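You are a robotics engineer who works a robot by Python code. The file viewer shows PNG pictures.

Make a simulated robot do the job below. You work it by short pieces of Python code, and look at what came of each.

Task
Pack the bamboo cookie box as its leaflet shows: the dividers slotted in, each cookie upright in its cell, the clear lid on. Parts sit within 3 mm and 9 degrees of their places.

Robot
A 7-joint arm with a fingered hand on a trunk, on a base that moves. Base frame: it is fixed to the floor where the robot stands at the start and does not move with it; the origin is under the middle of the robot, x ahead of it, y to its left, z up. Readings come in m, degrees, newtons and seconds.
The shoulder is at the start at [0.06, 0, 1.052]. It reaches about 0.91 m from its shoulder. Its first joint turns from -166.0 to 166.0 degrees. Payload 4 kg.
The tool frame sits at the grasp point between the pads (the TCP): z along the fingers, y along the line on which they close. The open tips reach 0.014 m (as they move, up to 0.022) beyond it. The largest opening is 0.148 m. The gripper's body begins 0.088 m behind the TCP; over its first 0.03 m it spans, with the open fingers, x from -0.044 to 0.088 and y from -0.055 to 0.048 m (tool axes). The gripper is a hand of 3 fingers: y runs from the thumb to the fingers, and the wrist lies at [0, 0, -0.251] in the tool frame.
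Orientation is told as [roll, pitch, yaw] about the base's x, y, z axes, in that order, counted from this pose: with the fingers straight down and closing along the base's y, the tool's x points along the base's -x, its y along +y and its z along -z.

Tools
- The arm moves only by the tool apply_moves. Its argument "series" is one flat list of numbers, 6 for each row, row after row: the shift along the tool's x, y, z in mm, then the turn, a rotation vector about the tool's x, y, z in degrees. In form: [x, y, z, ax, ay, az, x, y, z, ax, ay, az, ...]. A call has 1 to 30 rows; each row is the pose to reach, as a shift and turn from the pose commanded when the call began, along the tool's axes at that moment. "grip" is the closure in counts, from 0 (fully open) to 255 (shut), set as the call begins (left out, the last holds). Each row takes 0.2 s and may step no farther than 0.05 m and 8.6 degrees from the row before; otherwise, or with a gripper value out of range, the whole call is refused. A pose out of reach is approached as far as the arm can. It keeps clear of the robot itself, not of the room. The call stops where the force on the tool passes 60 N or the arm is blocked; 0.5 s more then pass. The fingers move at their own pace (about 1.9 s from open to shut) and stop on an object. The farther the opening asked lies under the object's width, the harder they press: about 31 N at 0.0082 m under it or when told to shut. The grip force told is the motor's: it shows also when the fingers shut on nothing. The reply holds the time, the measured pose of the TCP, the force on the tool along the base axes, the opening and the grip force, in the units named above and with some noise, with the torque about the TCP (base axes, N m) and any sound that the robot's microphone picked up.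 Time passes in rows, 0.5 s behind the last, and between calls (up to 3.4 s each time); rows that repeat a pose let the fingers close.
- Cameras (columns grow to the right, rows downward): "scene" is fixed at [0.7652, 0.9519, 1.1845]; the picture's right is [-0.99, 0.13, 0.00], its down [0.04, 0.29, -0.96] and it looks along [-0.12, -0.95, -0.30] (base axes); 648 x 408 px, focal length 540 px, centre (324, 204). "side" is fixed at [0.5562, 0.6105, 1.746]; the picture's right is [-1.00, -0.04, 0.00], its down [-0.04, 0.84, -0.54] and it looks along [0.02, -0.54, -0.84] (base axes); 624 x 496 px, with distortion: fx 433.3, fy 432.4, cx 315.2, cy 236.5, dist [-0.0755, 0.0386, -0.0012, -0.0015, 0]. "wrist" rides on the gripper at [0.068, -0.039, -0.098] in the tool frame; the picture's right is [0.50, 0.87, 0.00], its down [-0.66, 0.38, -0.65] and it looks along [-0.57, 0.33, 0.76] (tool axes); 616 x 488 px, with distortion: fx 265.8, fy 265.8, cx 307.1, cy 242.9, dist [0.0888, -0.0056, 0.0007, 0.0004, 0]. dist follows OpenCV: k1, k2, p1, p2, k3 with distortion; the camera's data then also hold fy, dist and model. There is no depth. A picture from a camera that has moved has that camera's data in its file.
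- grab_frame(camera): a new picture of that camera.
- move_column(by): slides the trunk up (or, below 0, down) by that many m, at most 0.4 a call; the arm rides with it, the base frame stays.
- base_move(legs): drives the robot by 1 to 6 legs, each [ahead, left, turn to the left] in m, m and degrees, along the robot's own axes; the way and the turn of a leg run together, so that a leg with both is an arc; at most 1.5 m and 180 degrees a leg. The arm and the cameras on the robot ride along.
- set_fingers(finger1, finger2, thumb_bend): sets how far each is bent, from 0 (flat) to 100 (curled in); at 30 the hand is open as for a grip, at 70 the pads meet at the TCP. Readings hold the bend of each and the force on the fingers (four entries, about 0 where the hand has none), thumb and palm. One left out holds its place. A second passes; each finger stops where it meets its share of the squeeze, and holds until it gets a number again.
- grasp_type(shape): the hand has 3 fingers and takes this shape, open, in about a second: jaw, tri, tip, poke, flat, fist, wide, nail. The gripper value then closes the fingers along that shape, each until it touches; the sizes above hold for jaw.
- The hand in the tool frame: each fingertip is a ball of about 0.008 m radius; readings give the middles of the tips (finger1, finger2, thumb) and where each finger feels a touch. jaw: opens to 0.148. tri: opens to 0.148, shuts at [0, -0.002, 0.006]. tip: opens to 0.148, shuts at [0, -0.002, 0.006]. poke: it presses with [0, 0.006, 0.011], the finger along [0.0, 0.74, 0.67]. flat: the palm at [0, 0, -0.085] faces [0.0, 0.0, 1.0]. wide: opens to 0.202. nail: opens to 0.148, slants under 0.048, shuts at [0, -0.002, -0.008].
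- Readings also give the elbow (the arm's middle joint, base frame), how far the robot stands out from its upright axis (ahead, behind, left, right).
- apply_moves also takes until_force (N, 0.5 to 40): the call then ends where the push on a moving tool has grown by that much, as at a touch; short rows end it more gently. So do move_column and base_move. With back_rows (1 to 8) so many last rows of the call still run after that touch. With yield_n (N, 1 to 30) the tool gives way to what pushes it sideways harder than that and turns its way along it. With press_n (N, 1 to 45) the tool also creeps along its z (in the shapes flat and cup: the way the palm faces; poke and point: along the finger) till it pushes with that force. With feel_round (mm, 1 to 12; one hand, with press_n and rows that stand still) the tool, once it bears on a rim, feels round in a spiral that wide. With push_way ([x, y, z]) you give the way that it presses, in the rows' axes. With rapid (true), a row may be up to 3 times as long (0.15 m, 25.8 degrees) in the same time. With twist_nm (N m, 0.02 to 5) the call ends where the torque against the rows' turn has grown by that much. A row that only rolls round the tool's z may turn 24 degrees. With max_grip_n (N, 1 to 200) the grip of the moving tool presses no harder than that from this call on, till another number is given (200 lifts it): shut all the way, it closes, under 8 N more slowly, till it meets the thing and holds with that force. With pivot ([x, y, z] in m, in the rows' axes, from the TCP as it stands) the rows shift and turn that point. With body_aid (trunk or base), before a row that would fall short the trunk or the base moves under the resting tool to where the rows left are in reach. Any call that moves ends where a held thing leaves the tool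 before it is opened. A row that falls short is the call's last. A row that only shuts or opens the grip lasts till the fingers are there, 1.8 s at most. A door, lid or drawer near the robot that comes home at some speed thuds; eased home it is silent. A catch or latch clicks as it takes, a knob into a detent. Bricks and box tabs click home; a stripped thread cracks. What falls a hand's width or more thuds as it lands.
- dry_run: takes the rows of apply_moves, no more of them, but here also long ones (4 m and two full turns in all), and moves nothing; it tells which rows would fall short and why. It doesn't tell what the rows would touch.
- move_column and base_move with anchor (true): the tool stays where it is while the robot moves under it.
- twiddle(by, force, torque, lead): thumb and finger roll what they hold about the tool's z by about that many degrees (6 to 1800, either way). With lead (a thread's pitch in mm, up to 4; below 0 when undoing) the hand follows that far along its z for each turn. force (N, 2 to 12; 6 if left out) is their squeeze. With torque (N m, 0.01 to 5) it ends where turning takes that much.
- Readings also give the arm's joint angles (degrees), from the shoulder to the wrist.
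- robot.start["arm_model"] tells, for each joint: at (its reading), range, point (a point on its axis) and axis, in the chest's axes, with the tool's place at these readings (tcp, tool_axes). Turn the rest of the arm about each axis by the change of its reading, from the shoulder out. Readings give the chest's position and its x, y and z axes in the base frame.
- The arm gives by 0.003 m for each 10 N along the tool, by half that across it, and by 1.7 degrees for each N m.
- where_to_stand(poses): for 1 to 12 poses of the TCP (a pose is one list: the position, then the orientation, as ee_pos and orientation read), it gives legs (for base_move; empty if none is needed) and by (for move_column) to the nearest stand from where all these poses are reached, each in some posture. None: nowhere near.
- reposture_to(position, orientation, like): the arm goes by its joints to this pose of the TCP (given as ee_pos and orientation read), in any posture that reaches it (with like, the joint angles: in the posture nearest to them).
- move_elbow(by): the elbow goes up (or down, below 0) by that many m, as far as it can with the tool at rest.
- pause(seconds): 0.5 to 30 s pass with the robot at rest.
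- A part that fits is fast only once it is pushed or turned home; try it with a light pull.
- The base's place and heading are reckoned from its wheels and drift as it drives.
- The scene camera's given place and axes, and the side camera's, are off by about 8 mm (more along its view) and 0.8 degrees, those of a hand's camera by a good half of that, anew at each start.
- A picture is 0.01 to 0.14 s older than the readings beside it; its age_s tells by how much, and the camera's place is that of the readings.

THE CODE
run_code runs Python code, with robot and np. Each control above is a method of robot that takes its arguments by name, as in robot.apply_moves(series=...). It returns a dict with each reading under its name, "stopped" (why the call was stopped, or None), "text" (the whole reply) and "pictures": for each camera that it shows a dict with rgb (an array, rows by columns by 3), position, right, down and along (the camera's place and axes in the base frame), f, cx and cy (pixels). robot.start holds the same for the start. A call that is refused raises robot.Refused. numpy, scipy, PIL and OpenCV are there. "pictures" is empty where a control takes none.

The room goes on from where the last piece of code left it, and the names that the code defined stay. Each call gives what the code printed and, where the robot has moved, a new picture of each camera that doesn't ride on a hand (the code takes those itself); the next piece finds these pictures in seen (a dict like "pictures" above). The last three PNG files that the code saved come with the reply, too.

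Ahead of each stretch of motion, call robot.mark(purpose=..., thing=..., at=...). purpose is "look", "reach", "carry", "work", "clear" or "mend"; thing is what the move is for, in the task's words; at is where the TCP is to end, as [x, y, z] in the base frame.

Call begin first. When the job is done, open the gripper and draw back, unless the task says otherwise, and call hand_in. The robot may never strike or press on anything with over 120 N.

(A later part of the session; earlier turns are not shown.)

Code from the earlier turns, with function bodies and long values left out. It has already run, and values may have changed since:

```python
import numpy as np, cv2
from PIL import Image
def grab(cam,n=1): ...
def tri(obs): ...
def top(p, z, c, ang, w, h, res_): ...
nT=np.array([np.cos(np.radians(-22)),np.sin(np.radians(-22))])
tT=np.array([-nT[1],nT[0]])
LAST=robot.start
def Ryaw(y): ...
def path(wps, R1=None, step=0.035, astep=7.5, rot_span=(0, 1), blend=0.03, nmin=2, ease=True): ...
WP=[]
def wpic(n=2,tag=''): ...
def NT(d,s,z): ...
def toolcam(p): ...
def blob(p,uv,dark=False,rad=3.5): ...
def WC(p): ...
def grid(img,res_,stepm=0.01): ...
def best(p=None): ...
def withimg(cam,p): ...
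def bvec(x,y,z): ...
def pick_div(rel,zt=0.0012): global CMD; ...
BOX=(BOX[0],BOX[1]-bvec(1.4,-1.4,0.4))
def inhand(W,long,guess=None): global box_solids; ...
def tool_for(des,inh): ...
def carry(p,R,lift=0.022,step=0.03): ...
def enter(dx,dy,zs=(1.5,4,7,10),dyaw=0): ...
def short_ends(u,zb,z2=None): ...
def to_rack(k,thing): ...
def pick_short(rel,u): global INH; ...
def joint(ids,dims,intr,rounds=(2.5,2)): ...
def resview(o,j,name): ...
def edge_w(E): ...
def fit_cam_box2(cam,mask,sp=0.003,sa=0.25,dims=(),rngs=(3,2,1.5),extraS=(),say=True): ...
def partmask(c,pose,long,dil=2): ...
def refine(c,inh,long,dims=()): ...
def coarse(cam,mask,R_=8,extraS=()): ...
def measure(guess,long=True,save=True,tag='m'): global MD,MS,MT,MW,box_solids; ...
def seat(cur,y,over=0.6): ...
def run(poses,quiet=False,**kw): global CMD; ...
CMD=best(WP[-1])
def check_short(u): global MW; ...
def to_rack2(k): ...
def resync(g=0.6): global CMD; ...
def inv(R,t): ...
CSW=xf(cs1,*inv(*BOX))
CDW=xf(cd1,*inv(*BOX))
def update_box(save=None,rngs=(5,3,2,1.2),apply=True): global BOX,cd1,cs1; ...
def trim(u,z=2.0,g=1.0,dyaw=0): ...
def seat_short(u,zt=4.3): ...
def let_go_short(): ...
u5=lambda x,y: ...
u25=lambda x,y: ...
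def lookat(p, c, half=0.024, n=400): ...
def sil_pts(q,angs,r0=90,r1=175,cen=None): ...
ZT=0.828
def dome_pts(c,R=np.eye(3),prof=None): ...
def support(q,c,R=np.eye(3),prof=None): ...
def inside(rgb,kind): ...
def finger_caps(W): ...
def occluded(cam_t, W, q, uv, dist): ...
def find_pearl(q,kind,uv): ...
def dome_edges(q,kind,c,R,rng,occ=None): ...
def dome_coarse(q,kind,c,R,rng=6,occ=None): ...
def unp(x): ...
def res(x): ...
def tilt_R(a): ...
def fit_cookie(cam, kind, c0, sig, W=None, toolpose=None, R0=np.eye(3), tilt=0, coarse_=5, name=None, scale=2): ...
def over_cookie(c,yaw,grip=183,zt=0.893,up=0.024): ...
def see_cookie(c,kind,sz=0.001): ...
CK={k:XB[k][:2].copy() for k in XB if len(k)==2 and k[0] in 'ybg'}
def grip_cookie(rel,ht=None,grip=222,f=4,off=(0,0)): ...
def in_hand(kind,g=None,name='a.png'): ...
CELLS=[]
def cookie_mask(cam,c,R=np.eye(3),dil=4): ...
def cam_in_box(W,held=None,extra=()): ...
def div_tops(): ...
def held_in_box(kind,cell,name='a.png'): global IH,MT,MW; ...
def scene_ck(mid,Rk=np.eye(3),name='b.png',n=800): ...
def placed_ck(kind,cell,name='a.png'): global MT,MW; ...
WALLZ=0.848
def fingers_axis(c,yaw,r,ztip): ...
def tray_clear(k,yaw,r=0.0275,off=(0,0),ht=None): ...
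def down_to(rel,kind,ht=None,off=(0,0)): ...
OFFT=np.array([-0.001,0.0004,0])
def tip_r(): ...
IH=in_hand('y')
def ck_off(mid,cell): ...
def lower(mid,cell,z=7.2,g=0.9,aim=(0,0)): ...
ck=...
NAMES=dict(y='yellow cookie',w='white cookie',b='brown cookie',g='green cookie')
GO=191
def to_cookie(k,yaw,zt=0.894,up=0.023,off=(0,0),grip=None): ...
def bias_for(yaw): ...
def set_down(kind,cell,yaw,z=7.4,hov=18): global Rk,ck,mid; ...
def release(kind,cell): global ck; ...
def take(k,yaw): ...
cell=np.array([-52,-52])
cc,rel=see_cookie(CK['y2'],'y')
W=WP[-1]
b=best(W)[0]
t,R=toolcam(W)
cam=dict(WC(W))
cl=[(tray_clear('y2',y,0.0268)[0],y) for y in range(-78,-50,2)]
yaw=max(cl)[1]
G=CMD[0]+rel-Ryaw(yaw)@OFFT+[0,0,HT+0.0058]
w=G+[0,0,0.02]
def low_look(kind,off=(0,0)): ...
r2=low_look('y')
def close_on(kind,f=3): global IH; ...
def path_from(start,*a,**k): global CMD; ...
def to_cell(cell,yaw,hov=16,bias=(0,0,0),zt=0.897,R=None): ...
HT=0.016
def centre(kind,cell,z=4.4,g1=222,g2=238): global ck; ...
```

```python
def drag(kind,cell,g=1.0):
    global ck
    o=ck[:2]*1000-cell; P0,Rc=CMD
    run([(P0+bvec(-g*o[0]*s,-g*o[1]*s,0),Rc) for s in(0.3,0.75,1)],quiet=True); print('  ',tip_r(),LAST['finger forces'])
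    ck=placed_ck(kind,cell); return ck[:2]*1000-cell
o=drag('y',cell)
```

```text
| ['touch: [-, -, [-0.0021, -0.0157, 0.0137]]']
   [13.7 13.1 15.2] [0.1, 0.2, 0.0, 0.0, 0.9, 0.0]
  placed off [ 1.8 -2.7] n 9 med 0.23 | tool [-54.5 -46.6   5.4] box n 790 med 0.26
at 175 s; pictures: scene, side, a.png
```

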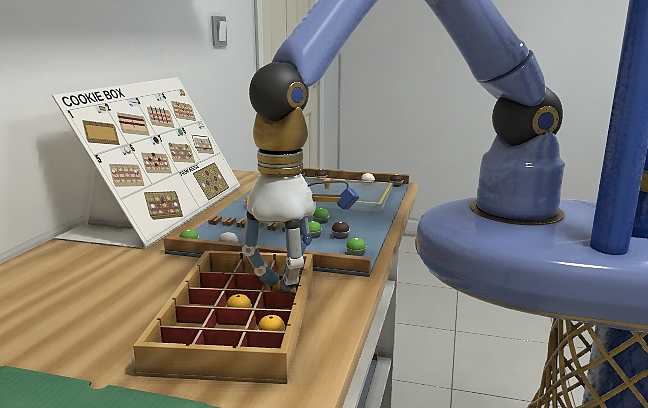

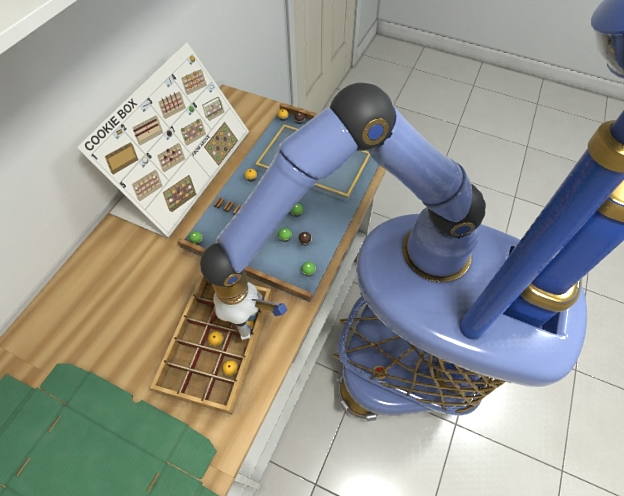

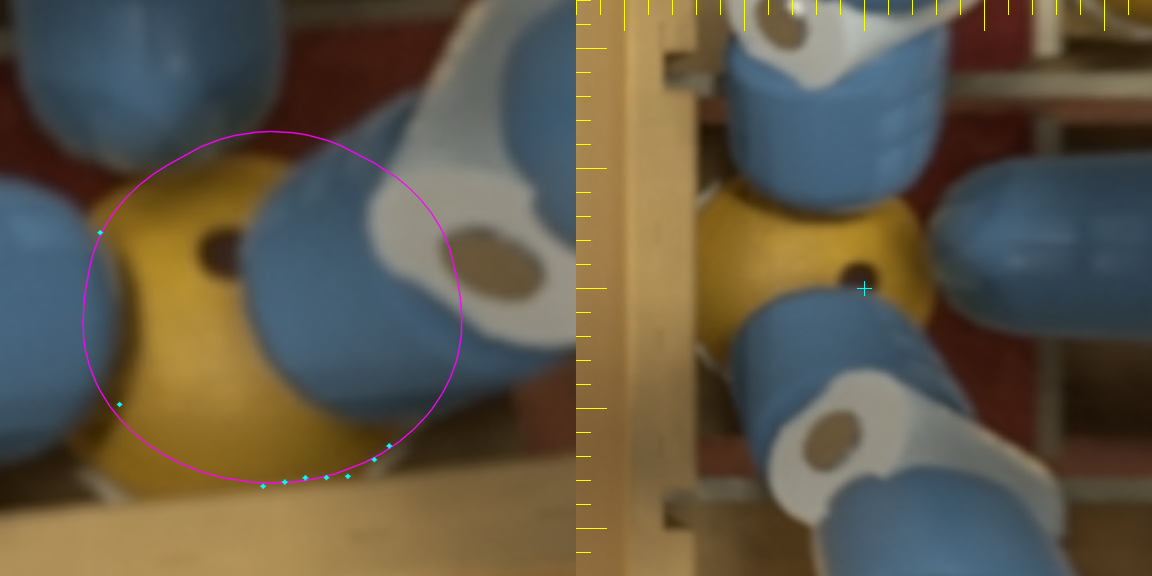

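```python
def lift_off(kind,cell):
    global ck
    P0,Rc=CMD; robot.mark(purpose='clear',thing=NAMES[kind],at=(P0+[0,0,0.024]).tolist())
    run([(P0+[0,0,z],Rc) for z in(0.003,0.010,0.019,0.024)],grip=222,quiet=True)
    ck=placed_ck(kind,cell)
lift_off('y',cell); _=scene_ck(ck+[0,0,0.014])
```

```text
placed off [-0.5  0.9] n 45 med 0.18 pearl [-0.   -0.21] | tool [-54.8 -46.1  29.4] box n 872 med 0.19
at 176 s; pictures: scene, side, a.png, b.png
```

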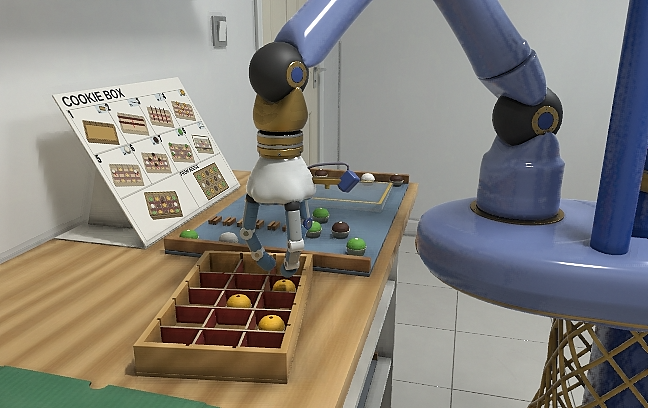

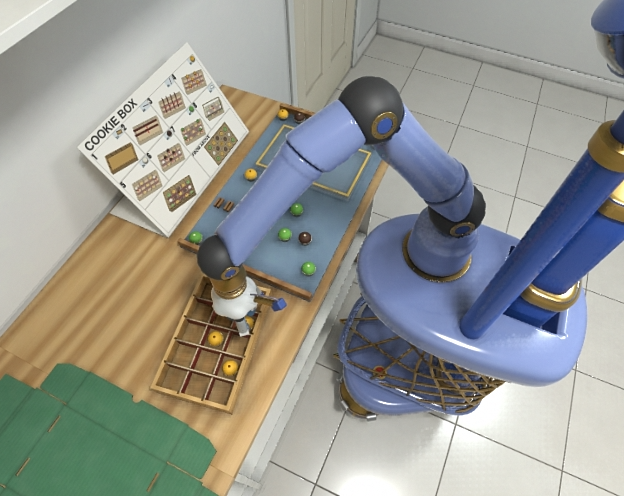

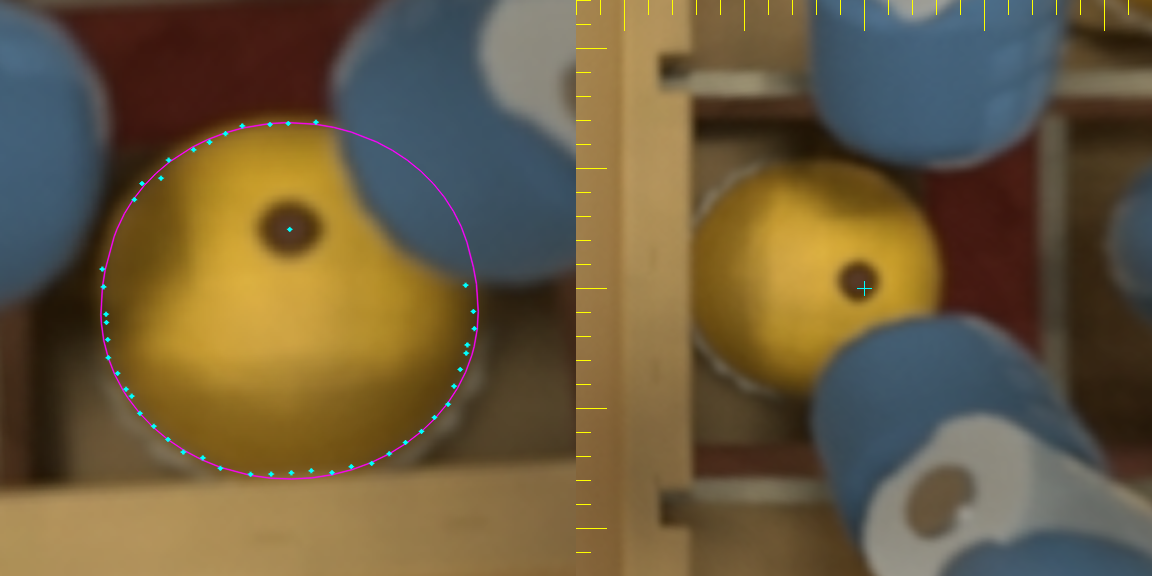

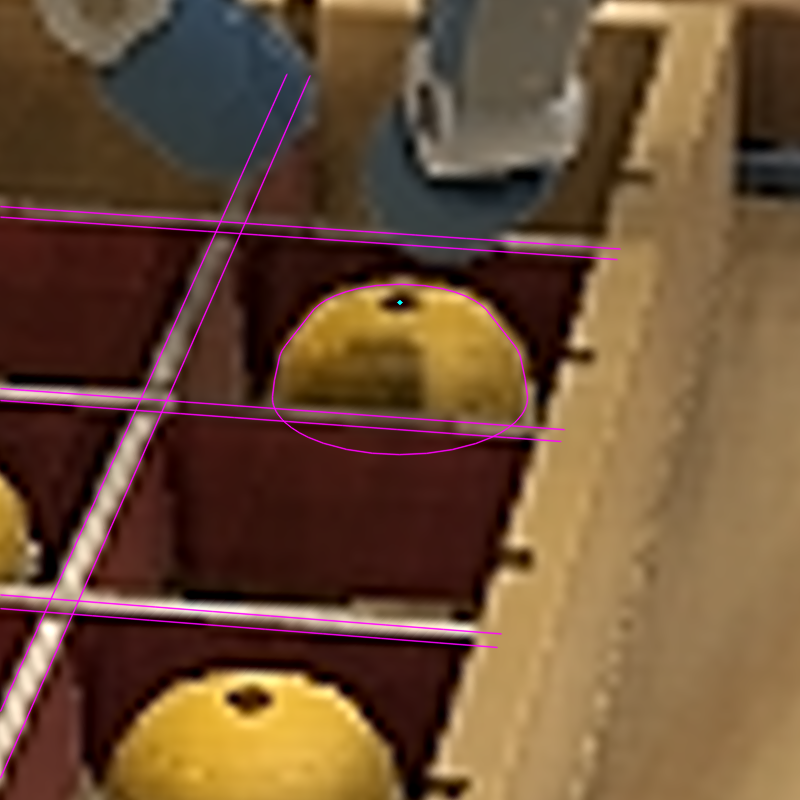

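```python
CELLS.append(('y',-52,-52)); CK.pop('y2'); HT=0.0164
def lower(mid,cell,z=7.2,g=0.9,aim=(0,0),f=2):
    o=ck_off(mid,cell)-aim; G=CMD[0]+bvec(-g*o[0],-g*o[1],z-MT[0][2]*1000); w=G.copy(); w[2]+=0.006
    run(path([w,G],step=0.006,blend=0.003),max_grip_n=f,quiet=True); print('  ',tip_r(),LAST['finger forces'],LAST['stopped'])
def take(k,yaw,grip=None):
    cc,rel=to_cookie(k,yaw,grip=grip); assert np.abs(rel[:2]).max()<0.008
    r2=down_to(rel-CMD[1]@OFFT,k[0]); e=CMD[1].T@r2-OFFT
    if np.linalg.norm(e[:2])>0.0018 or max(LAST['finger forces'])>0.5 or abs(-r2[2]-HT-0.0058)>0.0012: print('CHECK'); return False
    ok=close_on(k[0])
    if IH[1][2]>0.0232: print('CHECK high'); return False
    return ok
print(tray_clear('y4',-98,0.0265))
cell=np.array([52,52])
if take('y4',-98,GO): set_down('y',cell,-102,z=7.0)
```

```text
(np.float64(12.8), 'lid')
t 179.0 pos [0.7626, -0.1703, 0.8735] ori [0.0, -0.1, -98.0] F [0.1, 1.1, -1.1] M [-0.01, -0.04, -0.02] w 0.0375 gf 0.0 stop None
numpy/_core/fromnumeric.py:3860: RuntimeWarning: Mean of empty slice.
  return _methods._mean(a, axis=axis, dtype=dtype,
numpy/_core/_methods.py:144: RuntimeWarning: invalid value encountered in scalar divide
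  ret = ret.dtype.type(ret / rcount)
  cookie [ 0.7524 -0.1707  0.828 ] from tool [-10.5  -1.5 -45.2] tool-cmd [-0.4 -0.9  0. ] n 0 med nan pearl [-0. -0.]
Traceback (most recent call last):
  File "code113", line 14, in <module>
    if take('y4',-98,GO): set_down('y',cell,-102,z=7.0)
       ~~~~^^^^^^^^^^^^^
  File "code113", line 6, in take
    cc,rel=to_cookie(k,yaw,grip=grip); assert np.abs(rel[:2]).max()<0.008
                                              ^^^^^^^^^^^^^^^^^^^^^^^^^^^
AssertionError
at 179 s; pictures: scene, side, a.png
```

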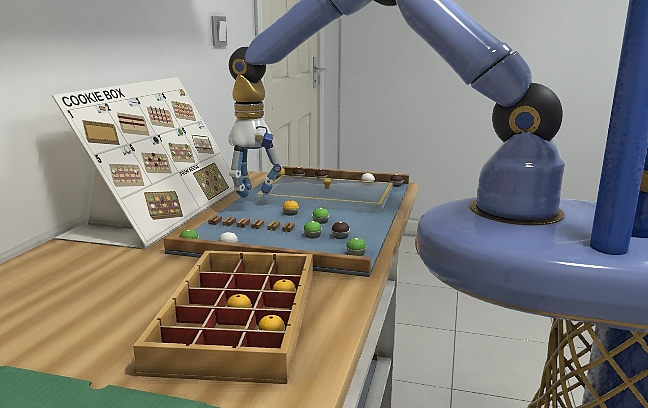

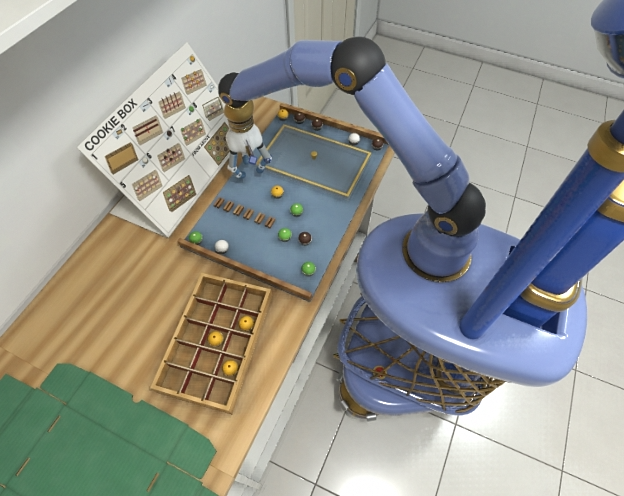

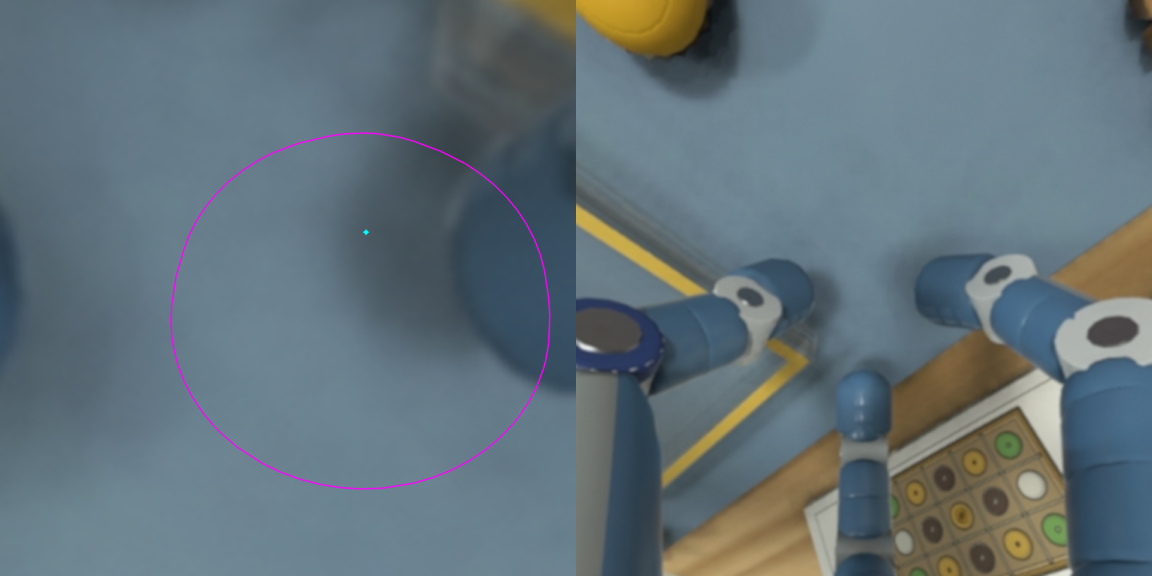

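```python
print(LAST['text'].split('\n')[-3:])
D=withimg(CDW,grab('side',6)); S=withimg(CSW,grab('scene',6))
pd_=blob(D,(277,191),dark=True,rad=2.5); 
X,e=tri([(D,(277,191.5)),(S,(291,206))]); print(X,e)
c_,R_,info,im1=fit_cookie(D,'y',np.r_[X[:2],ZT],[.02,.02,.0005],coarse_=8); print(c_,info)
c2_,R_,info,im2=fit_cookie(S,'y',c_,[.02,.02,.0005],coarse_=8); print(c2_,info)
Image.fromarray(np.hstack([im1,im2])).save('a.png')
img=top(D,0.850,NT(0.65,0.12,0)[:2],-22,0.44,0.6,0.0005)
for k in CK:
    u=(CK[k]@nT-0.65)/0.0005+440; v=600-(CK[k]@tT-0.12)/0.0005; cv2.circle(img,(int(u),int(v)),36,(255,0,255),1); cv2.putText(img,k,(int(u)+38,int(v)),0,0.6,(255,255,255),1)
Image.fromarray(img).save('b.png')
update_box()
```

```text
['stands out: [0.644, 0.307, 0.32, 0.324]', 'chest position: [0.2368, 0.1058, 1.0525]', 'chest axes: [[0.9274, -0.374, -0.0002], [0.374, 0.9274, 0.0], [0.0002, 0.0, 1.0]]']
[ 0.68299078 -0.10927194  0.84340151] [[0.1, 0.0], [-0.1, -0.0]]
[ 0.68387613 -0.11143899  0.82808872] n 48 med 0.49 pearl [ 0.12 -0.06]
[ 0.68504436 -0.11086921  0.82829988] n 49 med 0.38 pearl [0.02 0.32]
  box moved [-0.09  0.01] -0.04 med 0.1 780
at 179 s; pictures: a.png, b.png
```

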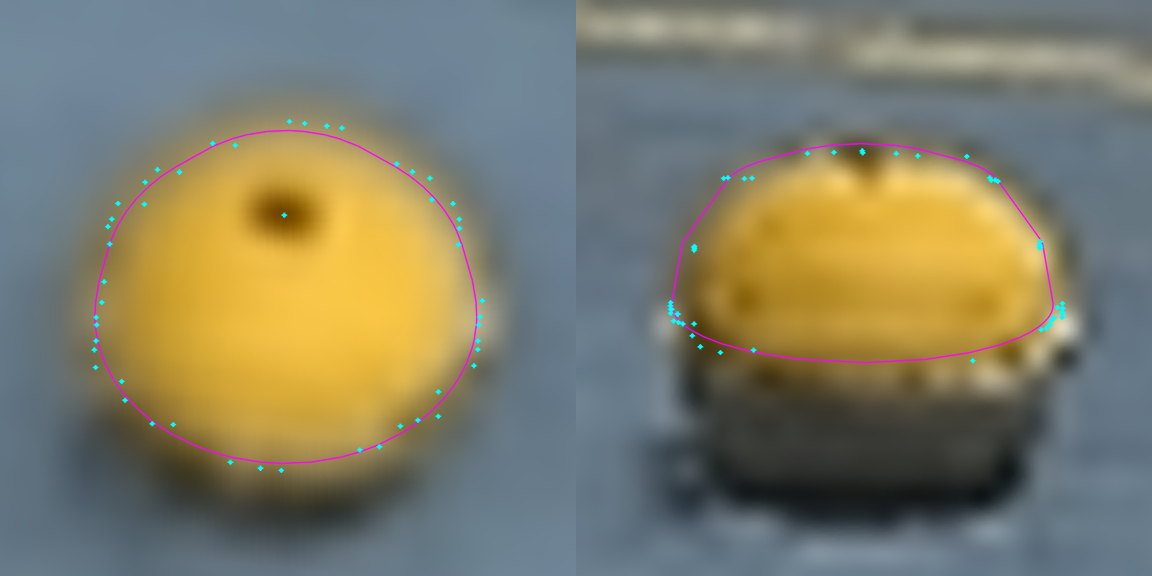

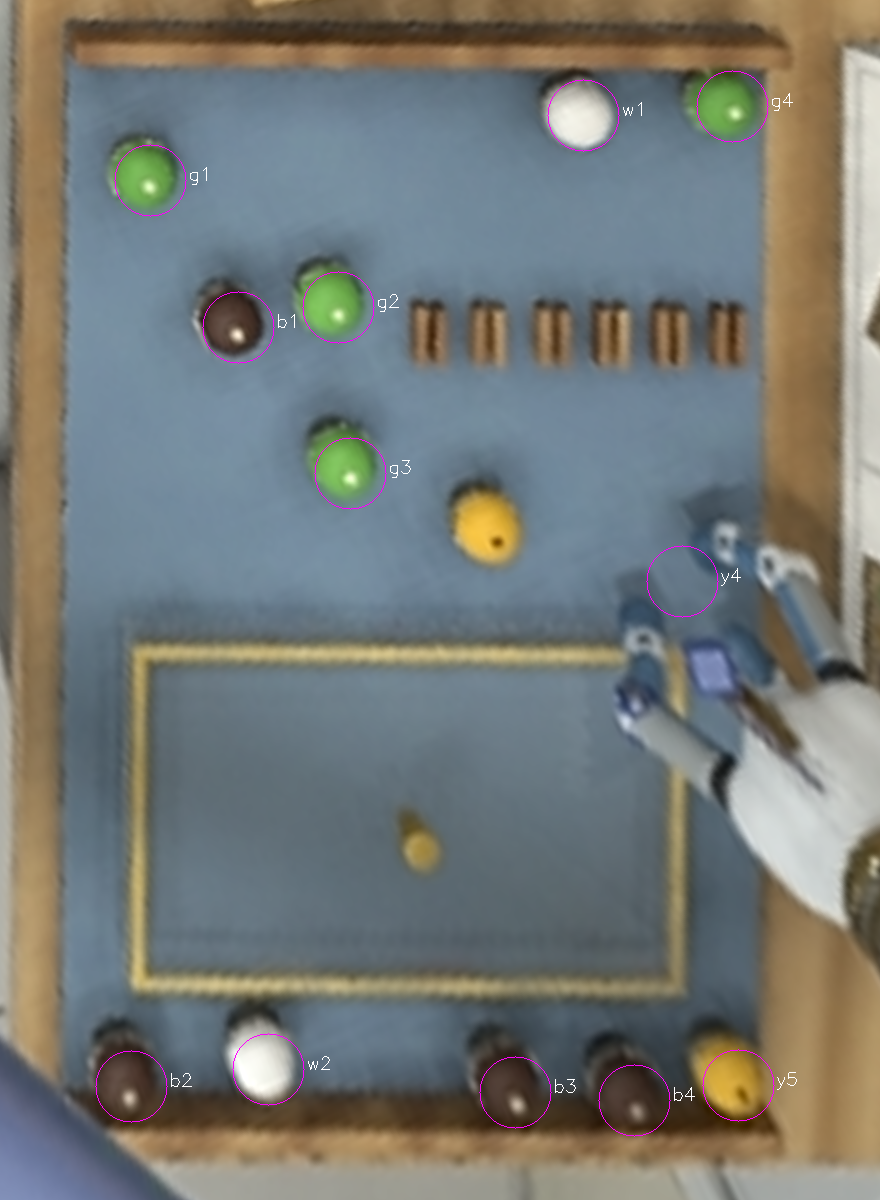

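```python
CK['y4']=np.array([0.6843,-0.1112]); print(tray_clear('y4',-100,0.0265))
def take(k,yaw,grip=None,zt=0.894):
    cc,rel=to_cookie(k,yaw,grip=grip,zt=zt)
    if not np.abs(rel[:2]).max()<0.006: print('CHECK far'); return False
    return take2(k,rel)
def take2(k,rel):
    r2=down_to(rel-CMD[1]@OFFT,k[0]); e=CMD[1].T@r2-OFFT
    if np.linalg.norm(e[:2])>0.0018 or max(LAST['finger forces'])>0.5 or abs(-r2[2]-HT-0.0058)>0.0012: print('CHECK'); return False
    ok=close_on(k[0])
    if IH[1][2]>0.0232: print('CHECK high'); return False
    return ok
def see_cookie(c,kind,sz=0.001):
    W=wpic(3,'ck'); t,R=toolcam(W); b=(best(W)[0]*3+CMD[0])/4
    cam=WC(W); cam=dict(cam); cam['position']=cam['position']+(b-t)
    cc,_,info,img=fit_cookie(cam,kind,[c[0],c[1],ZT],[0.02,0.02,sz],W,(b,R))
    print('  cookie',np.round(cc,4),'from tool',np.round((cc-b)*1000,1),'tool-cmd',np.round((b-CMD[0])*1000,1),info)
    Image.fromarray(np.hstack([img,cv2.resize(W['rgb'][0:384,116:500],(576,576),interpolation=cv2.INTER_CUBIC)])).save('d.png')
    assert int(info.split()[1])>=28 and float(info.split()[3])<0.4
    return cc,cc-b
if take('y4',-100,zt=0.882): set_down('y',cell,-102,z=7.0)
```

```text
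(np.float64(21.1), 'lid')
t 180.3 pos [0.6844, -0.1105, 0.8727] ori [0.0, 0.0, -100.1] F [-0.5, 0.2, -0.5] M [-0.03, -0.02, -0.01] w 0.0375 gf 0.0 stop None
  cookie [ 0.685  -0.1145  0.8282] from tool [  0.5  -4.5 -45. ] tool-cmd [0.4 0.1 0. ] n 60 med 0.13 pearl [ 0.03 -0.03]
t 181.3 pos [0.6842, -0.1152, 0.8491] ori [-0.2, 0.0, -100.2] F [1.0, 0.4, 0.0] M [0.07, 0.02, 0.02] w 0.0375 gf 0.0 stop None
  cookie from tool [  0.8  -0.1 -21.8] tool axes [ 0.   0.9 21.8] n 60 med 0.10 pearl [-0.01 -0.12] forces [0.0, 0.0, 0.1, 0.0, 0.0, 0.1]
  | ['mean force: [0.0, -0.28, 0.16]', 'touch: [[0.0147, 0.009, 0.0071], [-0.0152, 0.0073, 0.0073], [-0.0008, -0.017, 0.0074]]']
  closed [23.1 22.2 22.9] [2.  1.8 1.6] 0.0315 tip z [0.0061 0.0062 0.0054] [[0.0147, 0.009, 0.0071], [-0.0152, 0.0073, 0.0073], [-0.0008, -0.017, 0.0074]]
  in hand (base axes) [  0.8  -1.  -21.4] mid [ 0.7 -0.9 -7.4] tilt [-0.6  0.7] n 46 med 0.09 pearl [-0.02 -0.06]
t 186.4 pos [0.8414, 0.3369, 0.8735] ori [0.0, -0.2, -101.7] F [-1.1, 0.2, 0.1] M [0.04, -0.03, 0.0] w 0.0321 gf 2.7 stop None
  | ['touch: [[0.0152, 0.0083, 0.0066], [-0.0138, 0.0071, 0.0078], [-0.0002, -0.0168, 0.0065]]']
  in hand (base axes) [  0.5  -1.6 -22.4] mid [ 0.5 -1.6 -8.4] tilt [-0.2  0.1] n 46 med 0.11 pearl [-0.01 -0.04]
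  tool in box [50.  51.8 16.1] minus cmd [-1.2 -0.9 -1.9] | cookie off [-1.2 -1.7] base z -6.2 tilt [-0.1  0.3] box n 648 med 0.33
  | ['touch: [[0.0144, 0.0073, 0.0067], [-0.0148, 0.007, 0.0064], [0.0, -0.0169, 0.0068]]']
   [24.1 22.8 23.2] [1.0, 1.0, 0.0, 0.1, 1.4, 0.0] None
  in hand (base axes) [  0.4  -2.2 -22.3] mid [ 0.8 -1.7 -8.4] tilt [1.5 1.9] n 48 med 0.13 pearl [ 0.01 -0.05]
  tool in box [52.3 54.   8.7] minus cmd [ 0.3 -0.6 -0.2] | cookie off [1.5 0.5] base z -13.7 tilt [1.2 2.1] box n 642 med 0.32
  off [1.7 0.1]
CHECK
at 187 s; pictures: scene, side, d.png, c.png, b.png
```

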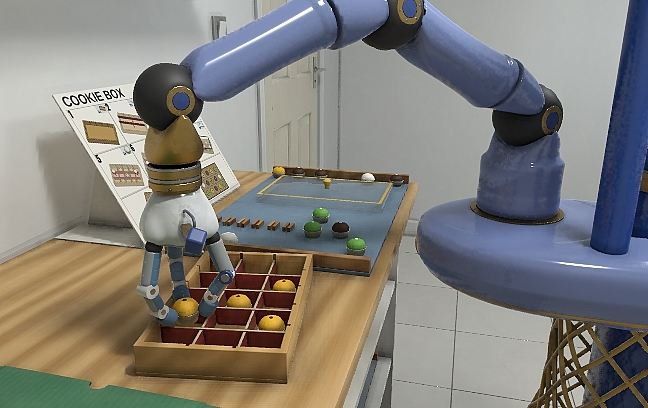

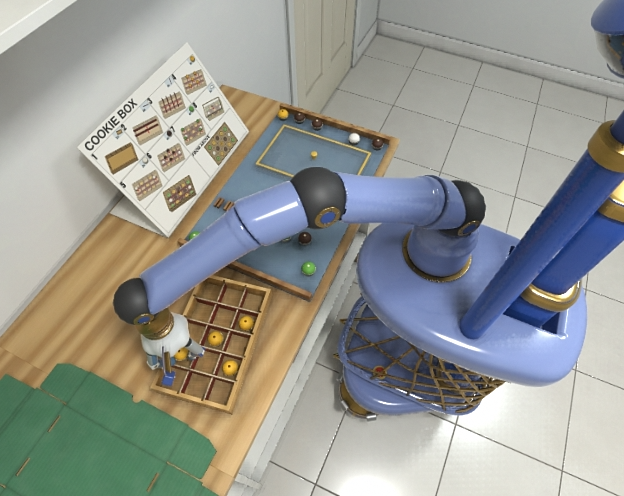

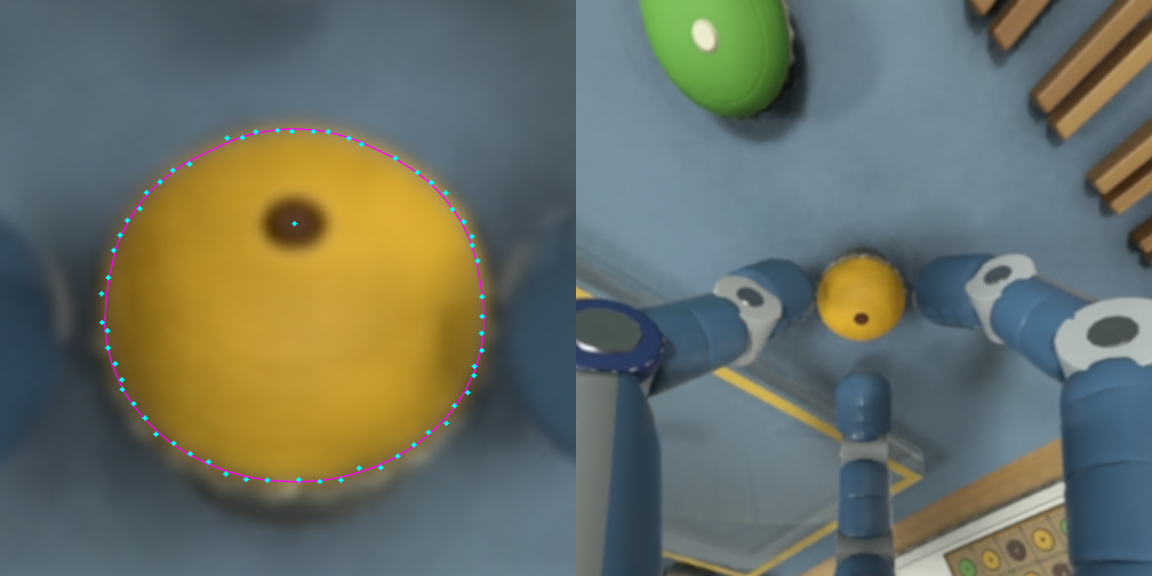

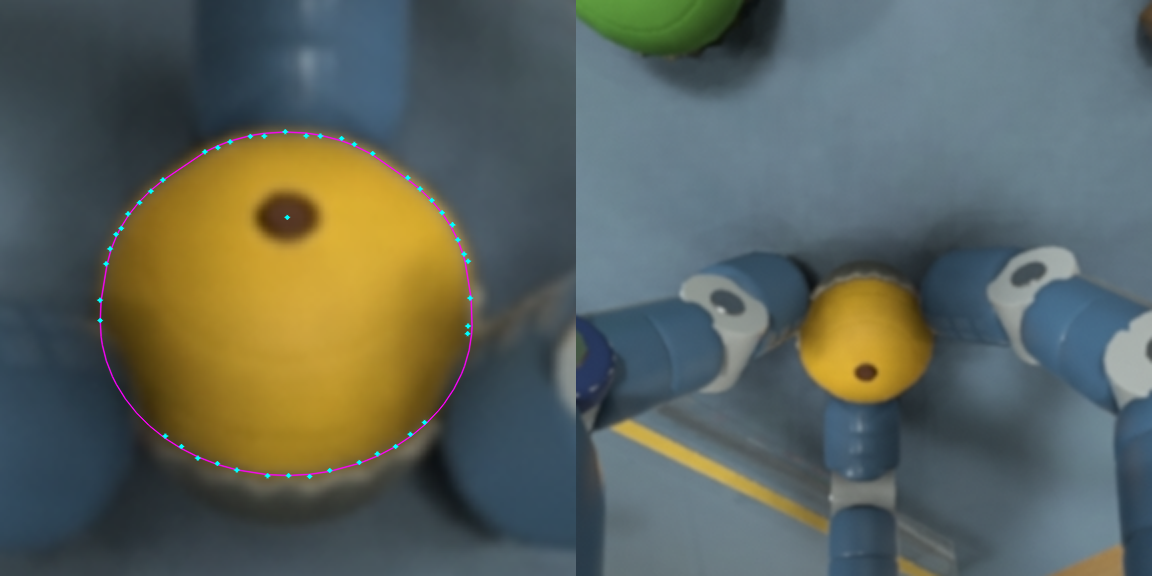

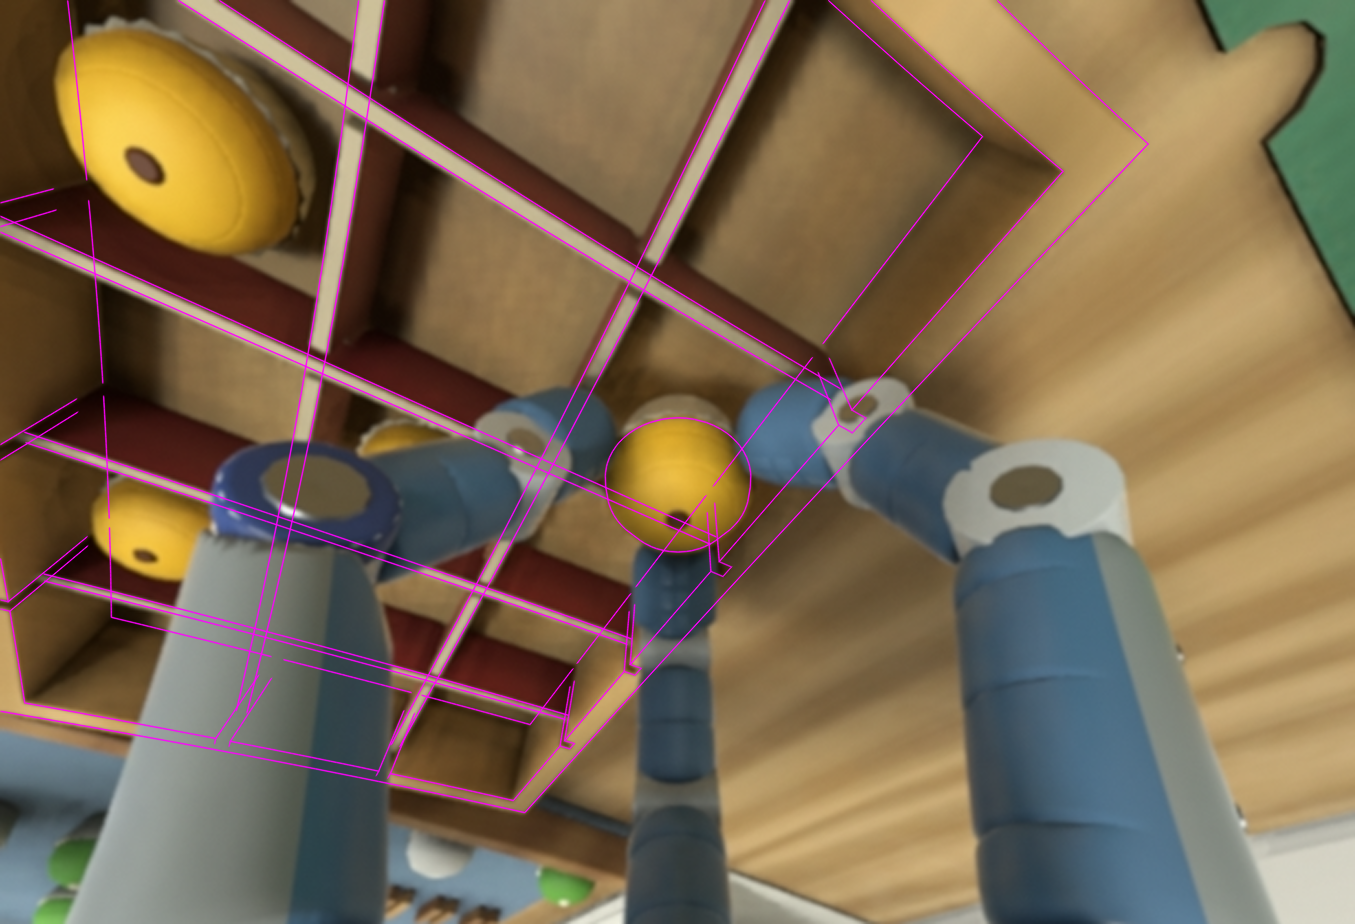

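```python
run(path([CMD[0]+bvec(-1.4,0,-1.8)],step=0.002),quiet=True); print(LAST['finger forces'])
mid,Rk=held_in_box('y',cell,None); o=ck_off(mid,cell); print(o)
if np.linalg.norm(o)<1.7: release('y',cell)
def lower(mid,cell,z=7.2,g=0.75,aim=(0,0),f=2):
    dz=(MT[0]-BOX[0].T@(CMD[0]-BOX[1]))[2]*1000; zc=z-(0.35*dz+0.65*-0.6); z0=(BOX[0].T@(CMD[0]-BOX[1]))[2]*1000
    o=ck_off(mid,cell)-aim; G=CMD[0]+bvec(-g*o[0],-g*o[1],zc-z0); w=G.copy(); w[2]+=0.006
    run(path([w,G],step=0.006,blend=0.003),max_grip_n=f,quiet=True); print('  ',tip_r(),LAST['finger forces'],LAST['stopped'])
```

```text
| ['touch: [[0.0163, 0.0084, 0.0073], [-0.0148, 0.0074, 0.0066], [-0.0006, -0.0172, 0.0067]]']
[1.0, 1.0, 0.0, 0.1, 1.4, 0.0]
  in hand (base axes) [  0.1  -2.4 -22.6] mid [ 0.7 -2.  -8.6] tilt [2.4 1.7] n 51 med 0.15 pearl [-0.01 -0.03]
  tool in box [51.6 54.2  6.2] minus cmd [ 1.  -0.5 -0.8] | cookie off [0.7 0.4] base z -16.4 tilt [2.1 2.1] box n 661 med 0.30
[ 0.9280709  -0.05959685]
  | ['mean force: [-0.22, -0.17, -0.23]']
  open [26.2 25.8 25.7] [0.0, 0.0, 0.0, 0.0, 0.0, 0.0]
  placed off [-0.6  2.7] n 56 med 0.14 pearl [ 0.15 -0.07] | tool [51.6 54.2  6.5] box n 646 med 0.32
at 189 s; pictures: scene, side, a.png
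```

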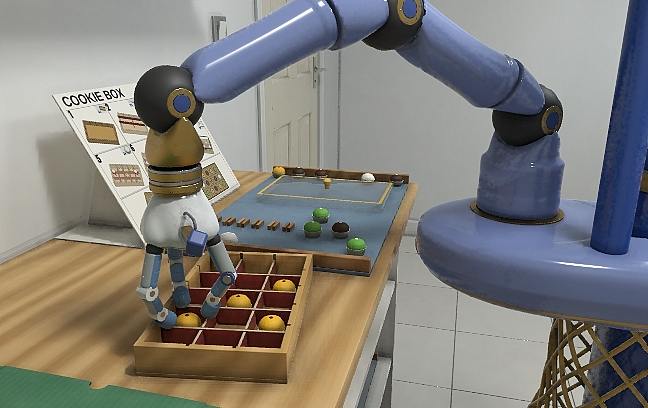

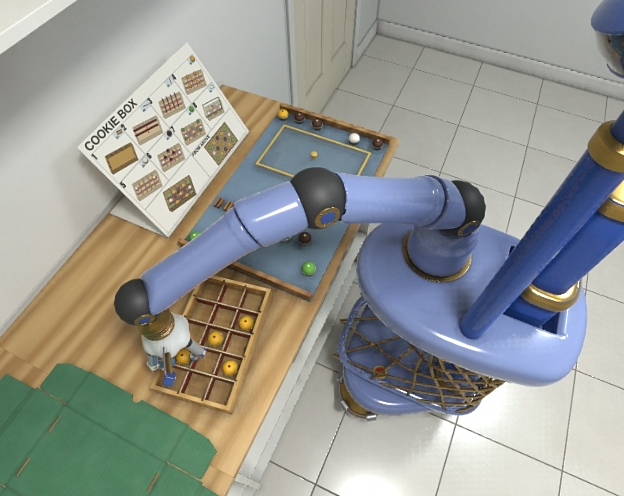

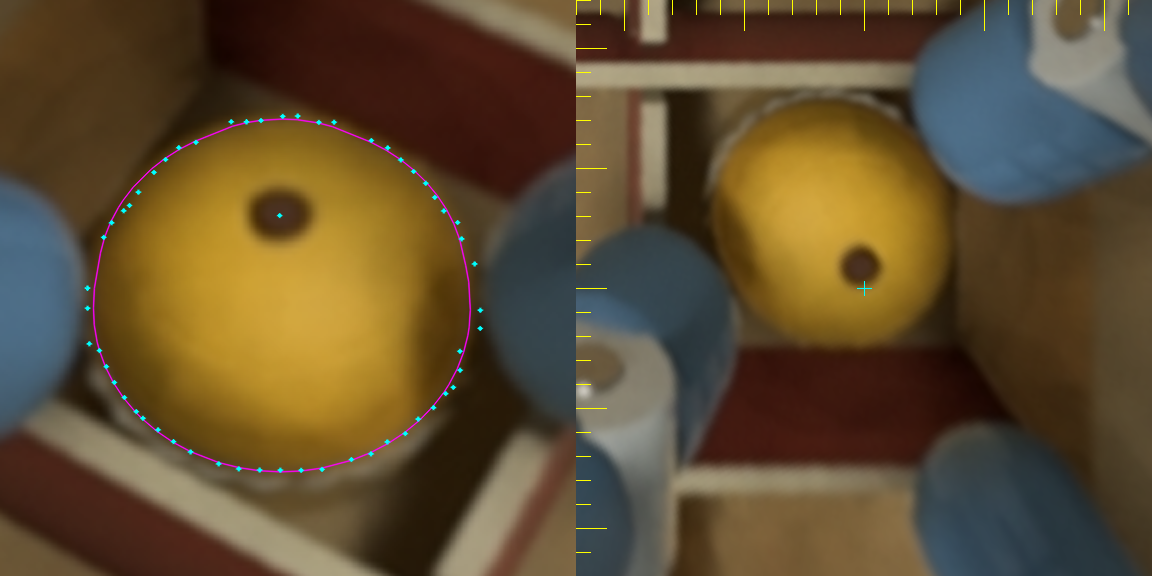

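```python
o=centre('y',cell,z=3.8,g1=222,g2=236)
```

```text
[19.6 19.4 19.2] [0.0, 0.0, 0.0, 0.0, 0.0, 0.1]
  | ['mean force: [-0.03, 0.15, 1.09]', 'touch: [[0.0134, 0.0037, 0.015], [-0.0084, 0.0043, 0.0129], [0.0003, -0.0111, 0.0119]]']
   [13.8 12.7 14.4] [2.1, 1.5, 0.0, 0.0, 1.5, 0.0]
  placed off [-6.2 -3.2] n 14 med 0.27 | tool [51.8 54.2  4.4] box n 684 med 0.30
at 191 s; pictures: scene, side, a.png
```

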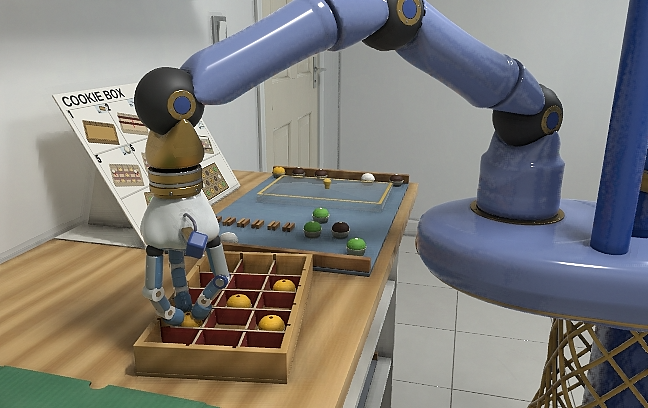

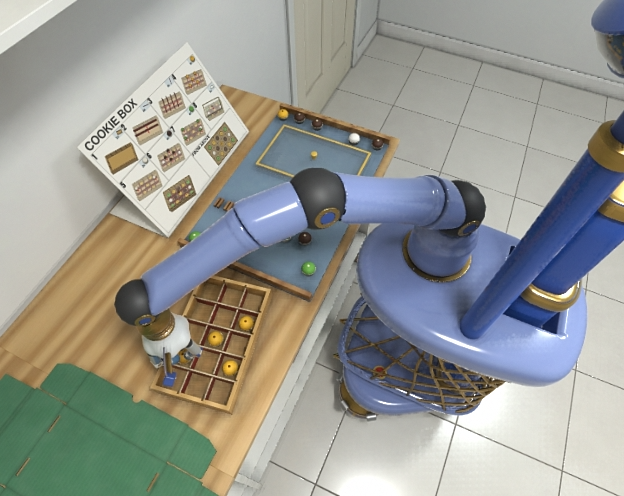

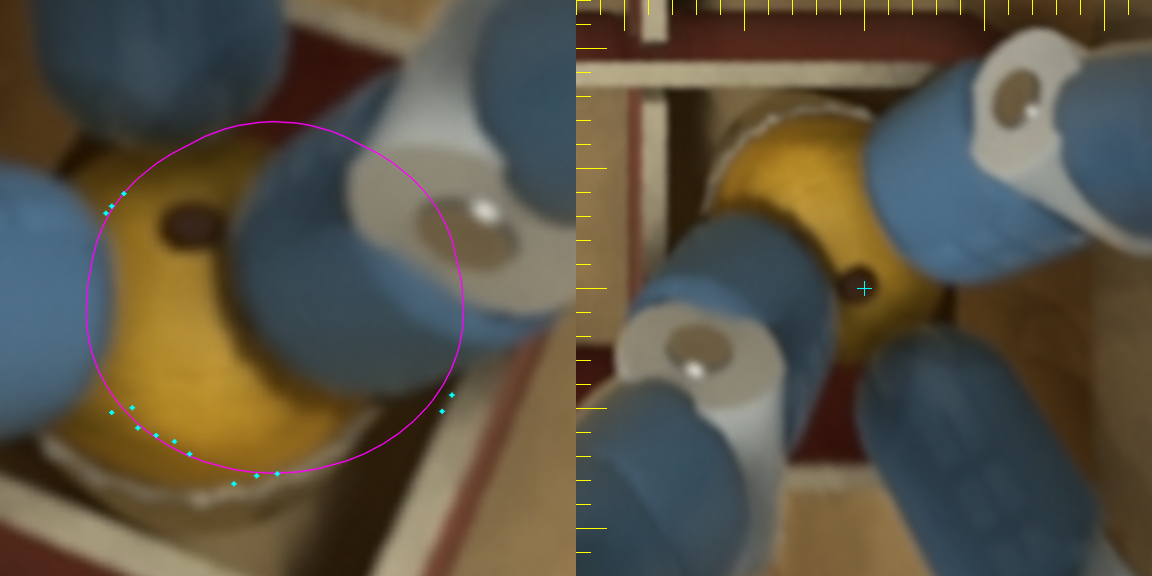

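```python
lift_off('y',cell); _=scene_ck(ck+[0,0,0.014])
```

```text
placed off [-0.8 -0.4] n 43 med 0.14 pearl [ 0.07 -0.14] | tool [50.9 53.7 27.8] box n 744 med 0.32
at 192 s; pictures: scene, side, a.png, b.png
```

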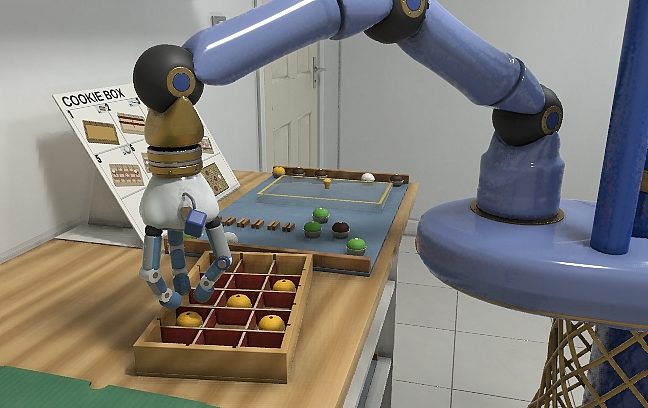

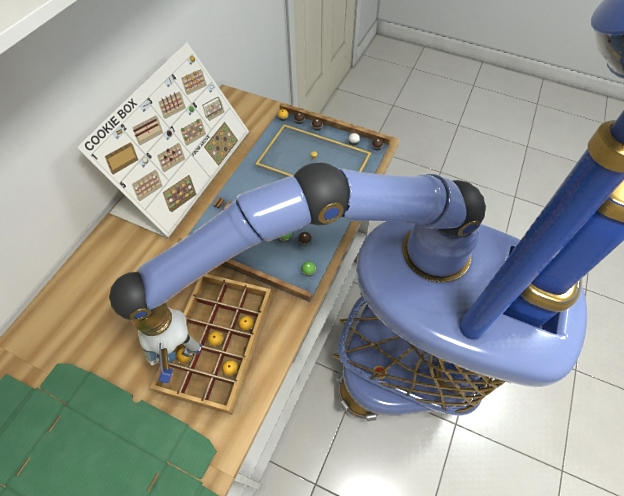

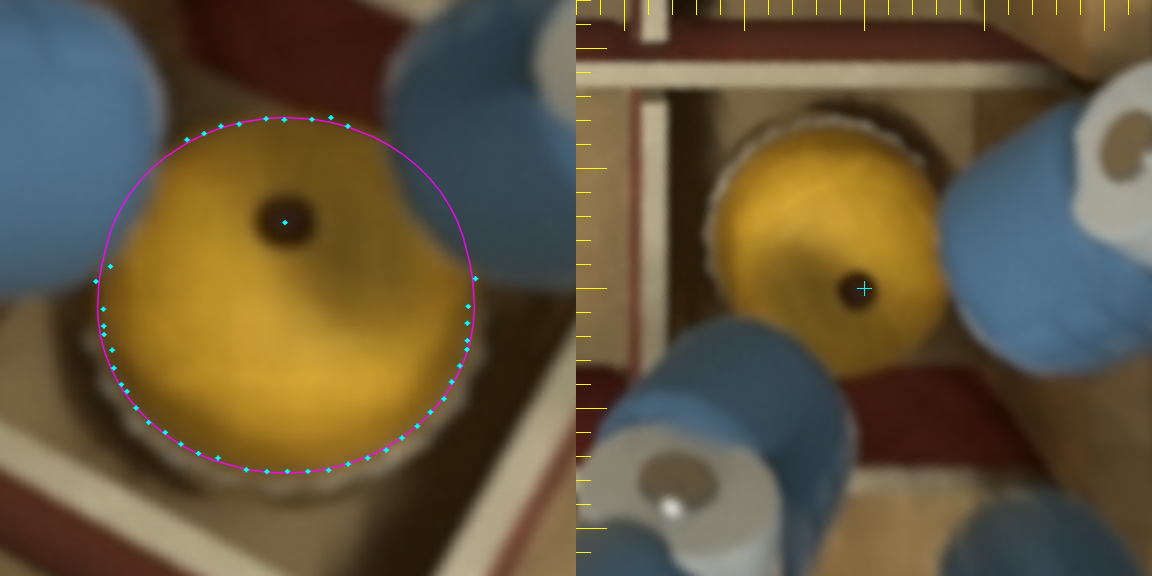

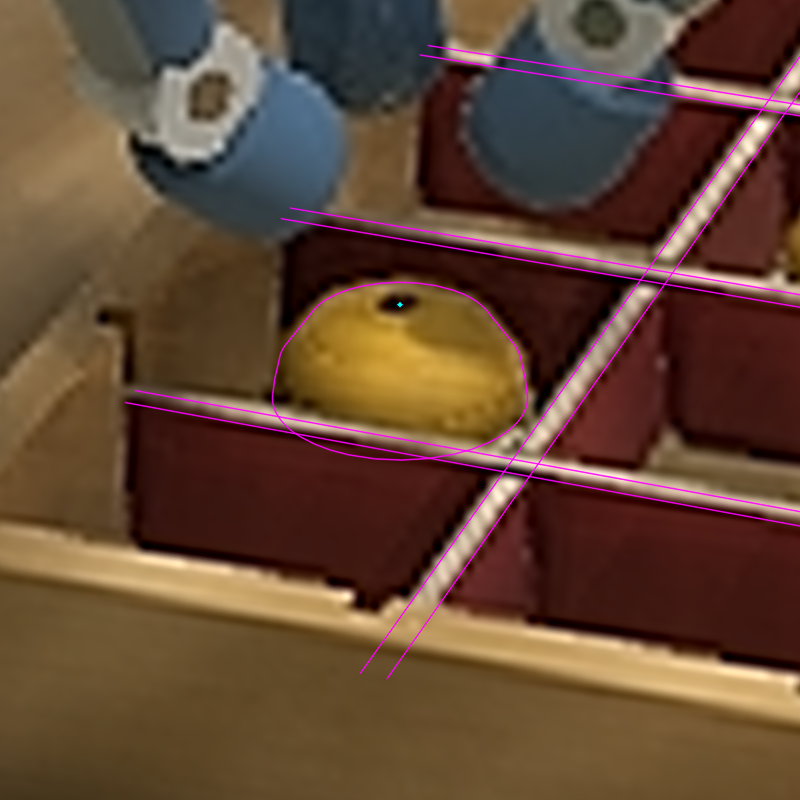

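```python
CELLS.append(('y',52,52)); CK.pop('y4')
def still_there(k):
    D=withimg(CDW,grab('side',3)); c,_,info,_=fit_cookie(D,k[0],np.r_[CK[k],ZT],[.02,.02,.0005],coarse_=5); print('  side cam',k,np.round((c[:2]-CK[k])*1000,1),info)
still_there('y5')
cc,rel=to_cookie('y5',-82,grip=GO,off=tT*0.002)
def wall_view(cc,name='a.png',z=WALLZ):
    W=WP[-1]; t,R=toolcam(W); b=(best(W)[0]*3+CMD[0])/4; cam=dict(WC(W)); cam['position']=cam['position']+(b-t)
    im=[grid(top(cam,zz,cc[:2],-22,0.16,0.1,0.0001),0.0001,0.005) for zz in(z,)]
    Image.fromarray(np.vstack(im)).save(name)
wall_view(cc)
```

```text
side cam y5 [-1.1  1.5] n 37 med 0.34 pearl [-0.03  0.02]
t 196.9 pos [0.696, -0.4128, 0.8737] ori [0.3, 0.0, -82.0] F [-0.2, -0.2, -0.6] M [0.0, 0.0, -0.02] w 0.0366 gf 0.1 stop None
  cookie [ 0.6954 -0.417   0.8283] from tool [ -0.5  -5.5 -44.9] tool-cmd [ 0.4 -1.2  0. ] n 53 med 0.11 pearl [ 0.02 -0.02]
at 197 s; pictures: scene, side, d.png, a.png
```

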